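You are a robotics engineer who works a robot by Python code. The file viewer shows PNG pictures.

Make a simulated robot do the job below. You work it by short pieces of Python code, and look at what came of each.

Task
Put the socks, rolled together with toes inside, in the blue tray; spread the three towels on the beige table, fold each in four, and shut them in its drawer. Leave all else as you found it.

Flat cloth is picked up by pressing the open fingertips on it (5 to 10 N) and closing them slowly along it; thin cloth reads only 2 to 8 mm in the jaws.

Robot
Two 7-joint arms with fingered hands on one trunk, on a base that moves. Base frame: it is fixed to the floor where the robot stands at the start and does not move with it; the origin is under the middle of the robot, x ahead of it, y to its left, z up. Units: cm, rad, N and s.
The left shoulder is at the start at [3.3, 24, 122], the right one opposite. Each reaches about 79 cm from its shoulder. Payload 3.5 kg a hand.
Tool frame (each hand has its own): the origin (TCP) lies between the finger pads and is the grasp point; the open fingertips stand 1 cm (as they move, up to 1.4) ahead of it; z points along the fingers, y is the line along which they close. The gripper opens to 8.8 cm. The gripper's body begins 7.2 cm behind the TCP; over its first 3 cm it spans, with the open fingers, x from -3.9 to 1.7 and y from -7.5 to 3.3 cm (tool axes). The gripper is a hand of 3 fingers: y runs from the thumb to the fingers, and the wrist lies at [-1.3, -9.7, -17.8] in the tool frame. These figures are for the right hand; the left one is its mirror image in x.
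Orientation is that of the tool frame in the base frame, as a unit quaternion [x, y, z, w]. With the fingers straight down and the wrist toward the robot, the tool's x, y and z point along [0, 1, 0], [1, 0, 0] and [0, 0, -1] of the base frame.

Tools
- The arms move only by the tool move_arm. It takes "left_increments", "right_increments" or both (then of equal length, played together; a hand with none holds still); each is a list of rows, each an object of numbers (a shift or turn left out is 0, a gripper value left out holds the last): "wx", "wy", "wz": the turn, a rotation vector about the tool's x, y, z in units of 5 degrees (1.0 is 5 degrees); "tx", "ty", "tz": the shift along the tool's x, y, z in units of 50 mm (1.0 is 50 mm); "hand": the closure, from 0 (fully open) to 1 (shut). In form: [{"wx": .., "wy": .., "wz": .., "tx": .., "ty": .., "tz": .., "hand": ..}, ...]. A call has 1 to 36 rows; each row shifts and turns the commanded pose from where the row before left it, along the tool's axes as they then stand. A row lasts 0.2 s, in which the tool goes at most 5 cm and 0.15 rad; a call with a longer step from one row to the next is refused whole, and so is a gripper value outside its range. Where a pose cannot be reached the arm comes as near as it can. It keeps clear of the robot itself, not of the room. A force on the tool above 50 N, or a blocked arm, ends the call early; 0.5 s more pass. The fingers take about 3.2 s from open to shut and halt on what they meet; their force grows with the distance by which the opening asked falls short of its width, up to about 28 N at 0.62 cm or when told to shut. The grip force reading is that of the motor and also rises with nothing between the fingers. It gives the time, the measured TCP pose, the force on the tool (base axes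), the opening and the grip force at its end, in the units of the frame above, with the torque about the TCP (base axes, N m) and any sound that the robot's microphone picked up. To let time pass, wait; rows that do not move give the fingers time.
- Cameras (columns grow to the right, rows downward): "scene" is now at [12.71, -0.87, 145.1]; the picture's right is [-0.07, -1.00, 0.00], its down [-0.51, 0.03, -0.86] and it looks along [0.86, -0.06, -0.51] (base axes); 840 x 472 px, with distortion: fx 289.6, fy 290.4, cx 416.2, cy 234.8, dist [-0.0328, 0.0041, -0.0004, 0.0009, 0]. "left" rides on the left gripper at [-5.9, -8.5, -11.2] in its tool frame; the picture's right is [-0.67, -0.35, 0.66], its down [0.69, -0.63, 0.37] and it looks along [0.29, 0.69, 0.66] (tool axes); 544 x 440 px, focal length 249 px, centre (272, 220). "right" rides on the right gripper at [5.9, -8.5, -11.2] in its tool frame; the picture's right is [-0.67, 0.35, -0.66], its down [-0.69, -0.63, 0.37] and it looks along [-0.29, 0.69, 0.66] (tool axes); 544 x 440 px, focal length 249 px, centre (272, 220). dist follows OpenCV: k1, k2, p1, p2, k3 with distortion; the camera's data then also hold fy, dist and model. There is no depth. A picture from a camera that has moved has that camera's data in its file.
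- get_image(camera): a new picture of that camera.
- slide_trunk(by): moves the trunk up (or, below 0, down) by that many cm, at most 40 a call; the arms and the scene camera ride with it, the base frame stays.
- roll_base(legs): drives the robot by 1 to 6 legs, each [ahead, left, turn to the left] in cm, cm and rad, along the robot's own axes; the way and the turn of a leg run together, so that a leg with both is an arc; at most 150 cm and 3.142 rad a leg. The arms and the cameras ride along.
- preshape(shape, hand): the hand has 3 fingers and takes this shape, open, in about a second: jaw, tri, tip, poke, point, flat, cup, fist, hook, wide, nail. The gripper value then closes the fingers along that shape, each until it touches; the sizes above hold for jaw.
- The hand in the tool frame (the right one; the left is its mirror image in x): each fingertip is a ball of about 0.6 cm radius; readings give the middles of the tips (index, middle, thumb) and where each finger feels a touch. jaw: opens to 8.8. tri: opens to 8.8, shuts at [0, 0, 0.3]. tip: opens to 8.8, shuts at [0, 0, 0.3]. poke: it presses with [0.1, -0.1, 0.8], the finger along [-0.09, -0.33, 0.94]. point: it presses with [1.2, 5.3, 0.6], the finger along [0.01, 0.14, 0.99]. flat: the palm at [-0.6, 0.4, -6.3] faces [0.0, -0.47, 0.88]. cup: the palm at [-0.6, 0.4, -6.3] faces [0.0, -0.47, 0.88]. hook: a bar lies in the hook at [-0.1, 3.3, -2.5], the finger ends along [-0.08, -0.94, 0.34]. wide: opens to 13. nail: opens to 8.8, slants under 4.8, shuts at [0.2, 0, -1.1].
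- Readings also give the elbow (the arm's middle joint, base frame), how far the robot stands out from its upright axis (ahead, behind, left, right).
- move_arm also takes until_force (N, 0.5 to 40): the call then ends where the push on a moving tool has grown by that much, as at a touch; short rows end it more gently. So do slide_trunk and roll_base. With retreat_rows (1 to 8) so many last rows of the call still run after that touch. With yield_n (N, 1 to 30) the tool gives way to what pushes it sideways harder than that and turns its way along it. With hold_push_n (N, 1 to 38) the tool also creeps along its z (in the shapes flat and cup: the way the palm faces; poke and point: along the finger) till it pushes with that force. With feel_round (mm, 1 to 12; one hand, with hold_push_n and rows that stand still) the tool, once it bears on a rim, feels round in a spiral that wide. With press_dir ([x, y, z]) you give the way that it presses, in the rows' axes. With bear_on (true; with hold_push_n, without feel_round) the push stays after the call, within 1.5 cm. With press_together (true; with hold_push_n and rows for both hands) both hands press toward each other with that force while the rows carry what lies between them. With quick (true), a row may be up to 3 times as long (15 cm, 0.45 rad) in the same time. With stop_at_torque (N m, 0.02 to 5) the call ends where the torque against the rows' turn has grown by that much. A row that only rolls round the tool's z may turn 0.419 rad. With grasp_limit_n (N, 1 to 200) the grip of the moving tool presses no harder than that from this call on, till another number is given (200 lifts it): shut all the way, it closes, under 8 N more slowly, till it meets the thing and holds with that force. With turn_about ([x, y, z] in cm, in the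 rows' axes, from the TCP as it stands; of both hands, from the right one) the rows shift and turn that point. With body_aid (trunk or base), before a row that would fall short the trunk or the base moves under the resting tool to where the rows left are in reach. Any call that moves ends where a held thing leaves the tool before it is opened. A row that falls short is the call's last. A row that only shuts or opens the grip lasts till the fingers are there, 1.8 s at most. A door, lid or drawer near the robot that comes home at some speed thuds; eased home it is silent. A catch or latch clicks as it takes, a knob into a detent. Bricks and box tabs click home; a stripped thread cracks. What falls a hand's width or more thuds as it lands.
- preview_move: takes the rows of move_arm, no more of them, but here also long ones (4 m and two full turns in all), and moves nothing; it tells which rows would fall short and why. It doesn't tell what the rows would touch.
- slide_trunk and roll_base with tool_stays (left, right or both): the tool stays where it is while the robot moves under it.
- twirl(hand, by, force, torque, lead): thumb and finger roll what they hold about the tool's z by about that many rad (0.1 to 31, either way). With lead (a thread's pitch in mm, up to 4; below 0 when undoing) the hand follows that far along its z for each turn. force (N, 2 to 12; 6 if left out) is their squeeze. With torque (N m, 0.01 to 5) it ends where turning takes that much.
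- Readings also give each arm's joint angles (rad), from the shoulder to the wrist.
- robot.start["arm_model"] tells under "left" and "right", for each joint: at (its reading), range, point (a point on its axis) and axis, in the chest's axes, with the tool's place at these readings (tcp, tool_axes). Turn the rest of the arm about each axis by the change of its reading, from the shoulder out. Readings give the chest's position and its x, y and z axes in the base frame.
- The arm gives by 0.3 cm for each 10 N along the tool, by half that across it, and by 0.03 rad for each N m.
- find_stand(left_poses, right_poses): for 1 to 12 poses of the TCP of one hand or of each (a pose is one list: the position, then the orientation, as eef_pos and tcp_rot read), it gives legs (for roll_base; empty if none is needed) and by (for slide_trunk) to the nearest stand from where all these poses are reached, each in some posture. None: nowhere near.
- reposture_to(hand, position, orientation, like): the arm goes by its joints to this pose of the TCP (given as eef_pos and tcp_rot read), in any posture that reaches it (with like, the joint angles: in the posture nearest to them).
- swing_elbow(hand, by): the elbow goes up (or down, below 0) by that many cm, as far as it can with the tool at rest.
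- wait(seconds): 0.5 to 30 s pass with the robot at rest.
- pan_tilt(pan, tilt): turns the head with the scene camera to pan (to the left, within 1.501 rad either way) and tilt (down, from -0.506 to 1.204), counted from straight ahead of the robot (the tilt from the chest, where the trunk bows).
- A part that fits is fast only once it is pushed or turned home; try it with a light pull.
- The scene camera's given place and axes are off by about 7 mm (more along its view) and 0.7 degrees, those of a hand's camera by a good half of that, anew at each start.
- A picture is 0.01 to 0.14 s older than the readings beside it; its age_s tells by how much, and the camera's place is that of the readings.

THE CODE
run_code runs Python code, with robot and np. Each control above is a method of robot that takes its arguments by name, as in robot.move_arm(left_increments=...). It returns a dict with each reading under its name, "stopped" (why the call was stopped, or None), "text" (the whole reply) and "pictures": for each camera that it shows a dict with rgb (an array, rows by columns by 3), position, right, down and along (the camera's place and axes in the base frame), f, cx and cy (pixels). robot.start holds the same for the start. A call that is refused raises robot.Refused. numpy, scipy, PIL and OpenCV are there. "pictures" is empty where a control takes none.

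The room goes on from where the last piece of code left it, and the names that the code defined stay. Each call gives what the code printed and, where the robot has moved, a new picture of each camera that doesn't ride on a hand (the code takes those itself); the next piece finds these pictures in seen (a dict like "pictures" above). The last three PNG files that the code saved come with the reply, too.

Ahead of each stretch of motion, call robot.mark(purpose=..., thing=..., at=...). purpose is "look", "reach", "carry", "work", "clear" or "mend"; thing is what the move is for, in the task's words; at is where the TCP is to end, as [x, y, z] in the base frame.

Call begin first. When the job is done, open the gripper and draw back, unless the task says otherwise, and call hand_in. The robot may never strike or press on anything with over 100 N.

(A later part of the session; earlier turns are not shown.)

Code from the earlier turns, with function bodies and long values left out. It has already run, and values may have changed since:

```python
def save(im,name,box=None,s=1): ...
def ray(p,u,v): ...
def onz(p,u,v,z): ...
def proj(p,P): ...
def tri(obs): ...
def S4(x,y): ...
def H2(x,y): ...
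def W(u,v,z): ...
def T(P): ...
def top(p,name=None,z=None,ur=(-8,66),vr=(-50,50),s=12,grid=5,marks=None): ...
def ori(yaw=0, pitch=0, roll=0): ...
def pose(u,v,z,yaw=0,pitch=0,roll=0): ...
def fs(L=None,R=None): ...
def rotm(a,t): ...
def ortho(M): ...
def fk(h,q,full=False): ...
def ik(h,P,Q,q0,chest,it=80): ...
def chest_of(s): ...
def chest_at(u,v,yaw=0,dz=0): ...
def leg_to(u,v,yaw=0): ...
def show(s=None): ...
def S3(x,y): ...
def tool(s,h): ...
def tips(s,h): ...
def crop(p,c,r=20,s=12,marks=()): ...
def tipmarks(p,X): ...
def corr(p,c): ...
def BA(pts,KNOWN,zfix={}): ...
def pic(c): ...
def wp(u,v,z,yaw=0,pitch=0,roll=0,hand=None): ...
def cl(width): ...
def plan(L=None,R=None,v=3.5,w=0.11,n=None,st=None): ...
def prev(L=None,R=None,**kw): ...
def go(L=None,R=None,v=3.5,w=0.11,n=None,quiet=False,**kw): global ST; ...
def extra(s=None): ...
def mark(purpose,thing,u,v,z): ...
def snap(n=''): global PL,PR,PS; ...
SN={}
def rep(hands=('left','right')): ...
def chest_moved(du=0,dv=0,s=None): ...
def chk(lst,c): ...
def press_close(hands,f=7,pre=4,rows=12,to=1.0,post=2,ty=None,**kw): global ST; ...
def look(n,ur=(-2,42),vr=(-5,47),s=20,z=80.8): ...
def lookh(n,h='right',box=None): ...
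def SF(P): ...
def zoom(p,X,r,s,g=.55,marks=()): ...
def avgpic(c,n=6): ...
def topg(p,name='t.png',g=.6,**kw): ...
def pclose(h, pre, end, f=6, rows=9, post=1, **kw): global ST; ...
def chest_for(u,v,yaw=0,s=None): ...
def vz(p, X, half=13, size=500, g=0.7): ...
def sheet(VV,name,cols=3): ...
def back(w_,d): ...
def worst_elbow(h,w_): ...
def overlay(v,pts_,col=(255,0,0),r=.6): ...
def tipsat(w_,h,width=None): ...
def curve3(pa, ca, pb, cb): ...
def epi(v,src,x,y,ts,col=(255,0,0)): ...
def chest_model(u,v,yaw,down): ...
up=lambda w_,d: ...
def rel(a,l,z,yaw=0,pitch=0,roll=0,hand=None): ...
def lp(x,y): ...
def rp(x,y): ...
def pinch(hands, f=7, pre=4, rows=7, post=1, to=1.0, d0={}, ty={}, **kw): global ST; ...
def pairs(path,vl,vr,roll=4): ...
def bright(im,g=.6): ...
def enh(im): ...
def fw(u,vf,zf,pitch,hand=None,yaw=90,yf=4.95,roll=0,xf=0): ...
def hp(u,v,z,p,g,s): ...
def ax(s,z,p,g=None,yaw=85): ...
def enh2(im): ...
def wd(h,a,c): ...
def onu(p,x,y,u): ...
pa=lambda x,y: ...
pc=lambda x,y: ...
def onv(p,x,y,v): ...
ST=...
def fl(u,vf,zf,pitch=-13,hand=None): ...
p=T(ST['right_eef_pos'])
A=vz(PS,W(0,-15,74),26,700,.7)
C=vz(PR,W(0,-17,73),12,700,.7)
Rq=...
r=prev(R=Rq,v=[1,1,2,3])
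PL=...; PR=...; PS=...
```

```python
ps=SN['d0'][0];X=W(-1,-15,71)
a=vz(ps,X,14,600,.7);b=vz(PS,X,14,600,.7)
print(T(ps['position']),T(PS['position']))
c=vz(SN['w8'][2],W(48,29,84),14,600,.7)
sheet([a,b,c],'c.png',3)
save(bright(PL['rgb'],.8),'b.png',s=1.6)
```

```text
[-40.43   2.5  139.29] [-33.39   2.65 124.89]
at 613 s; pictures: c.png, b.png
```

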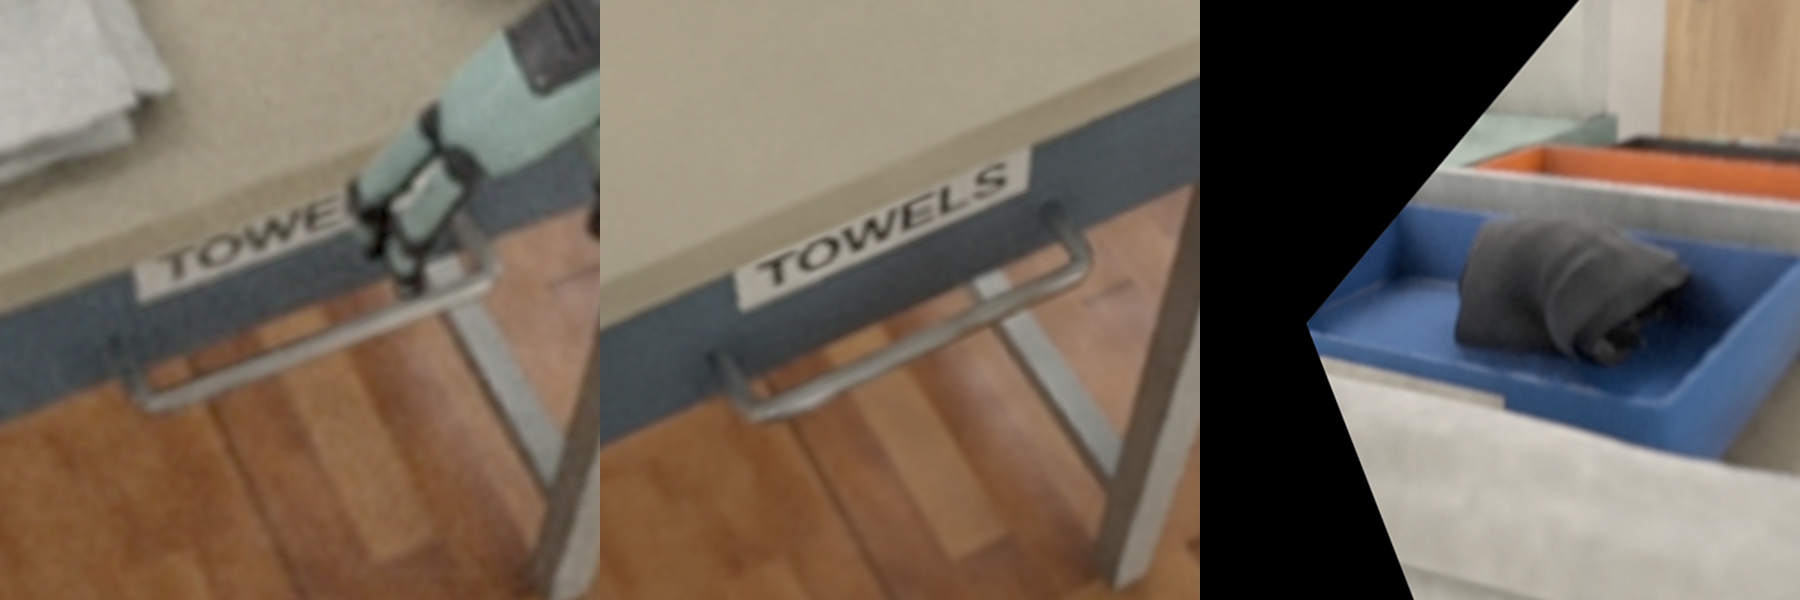

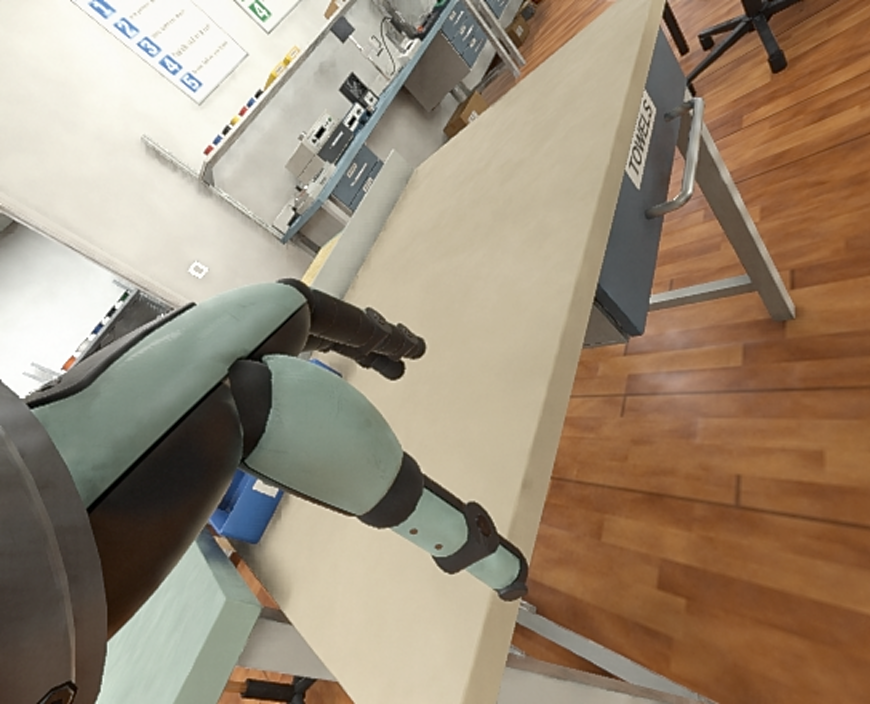

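Request:
hand_in()

```text
Handed in.
```

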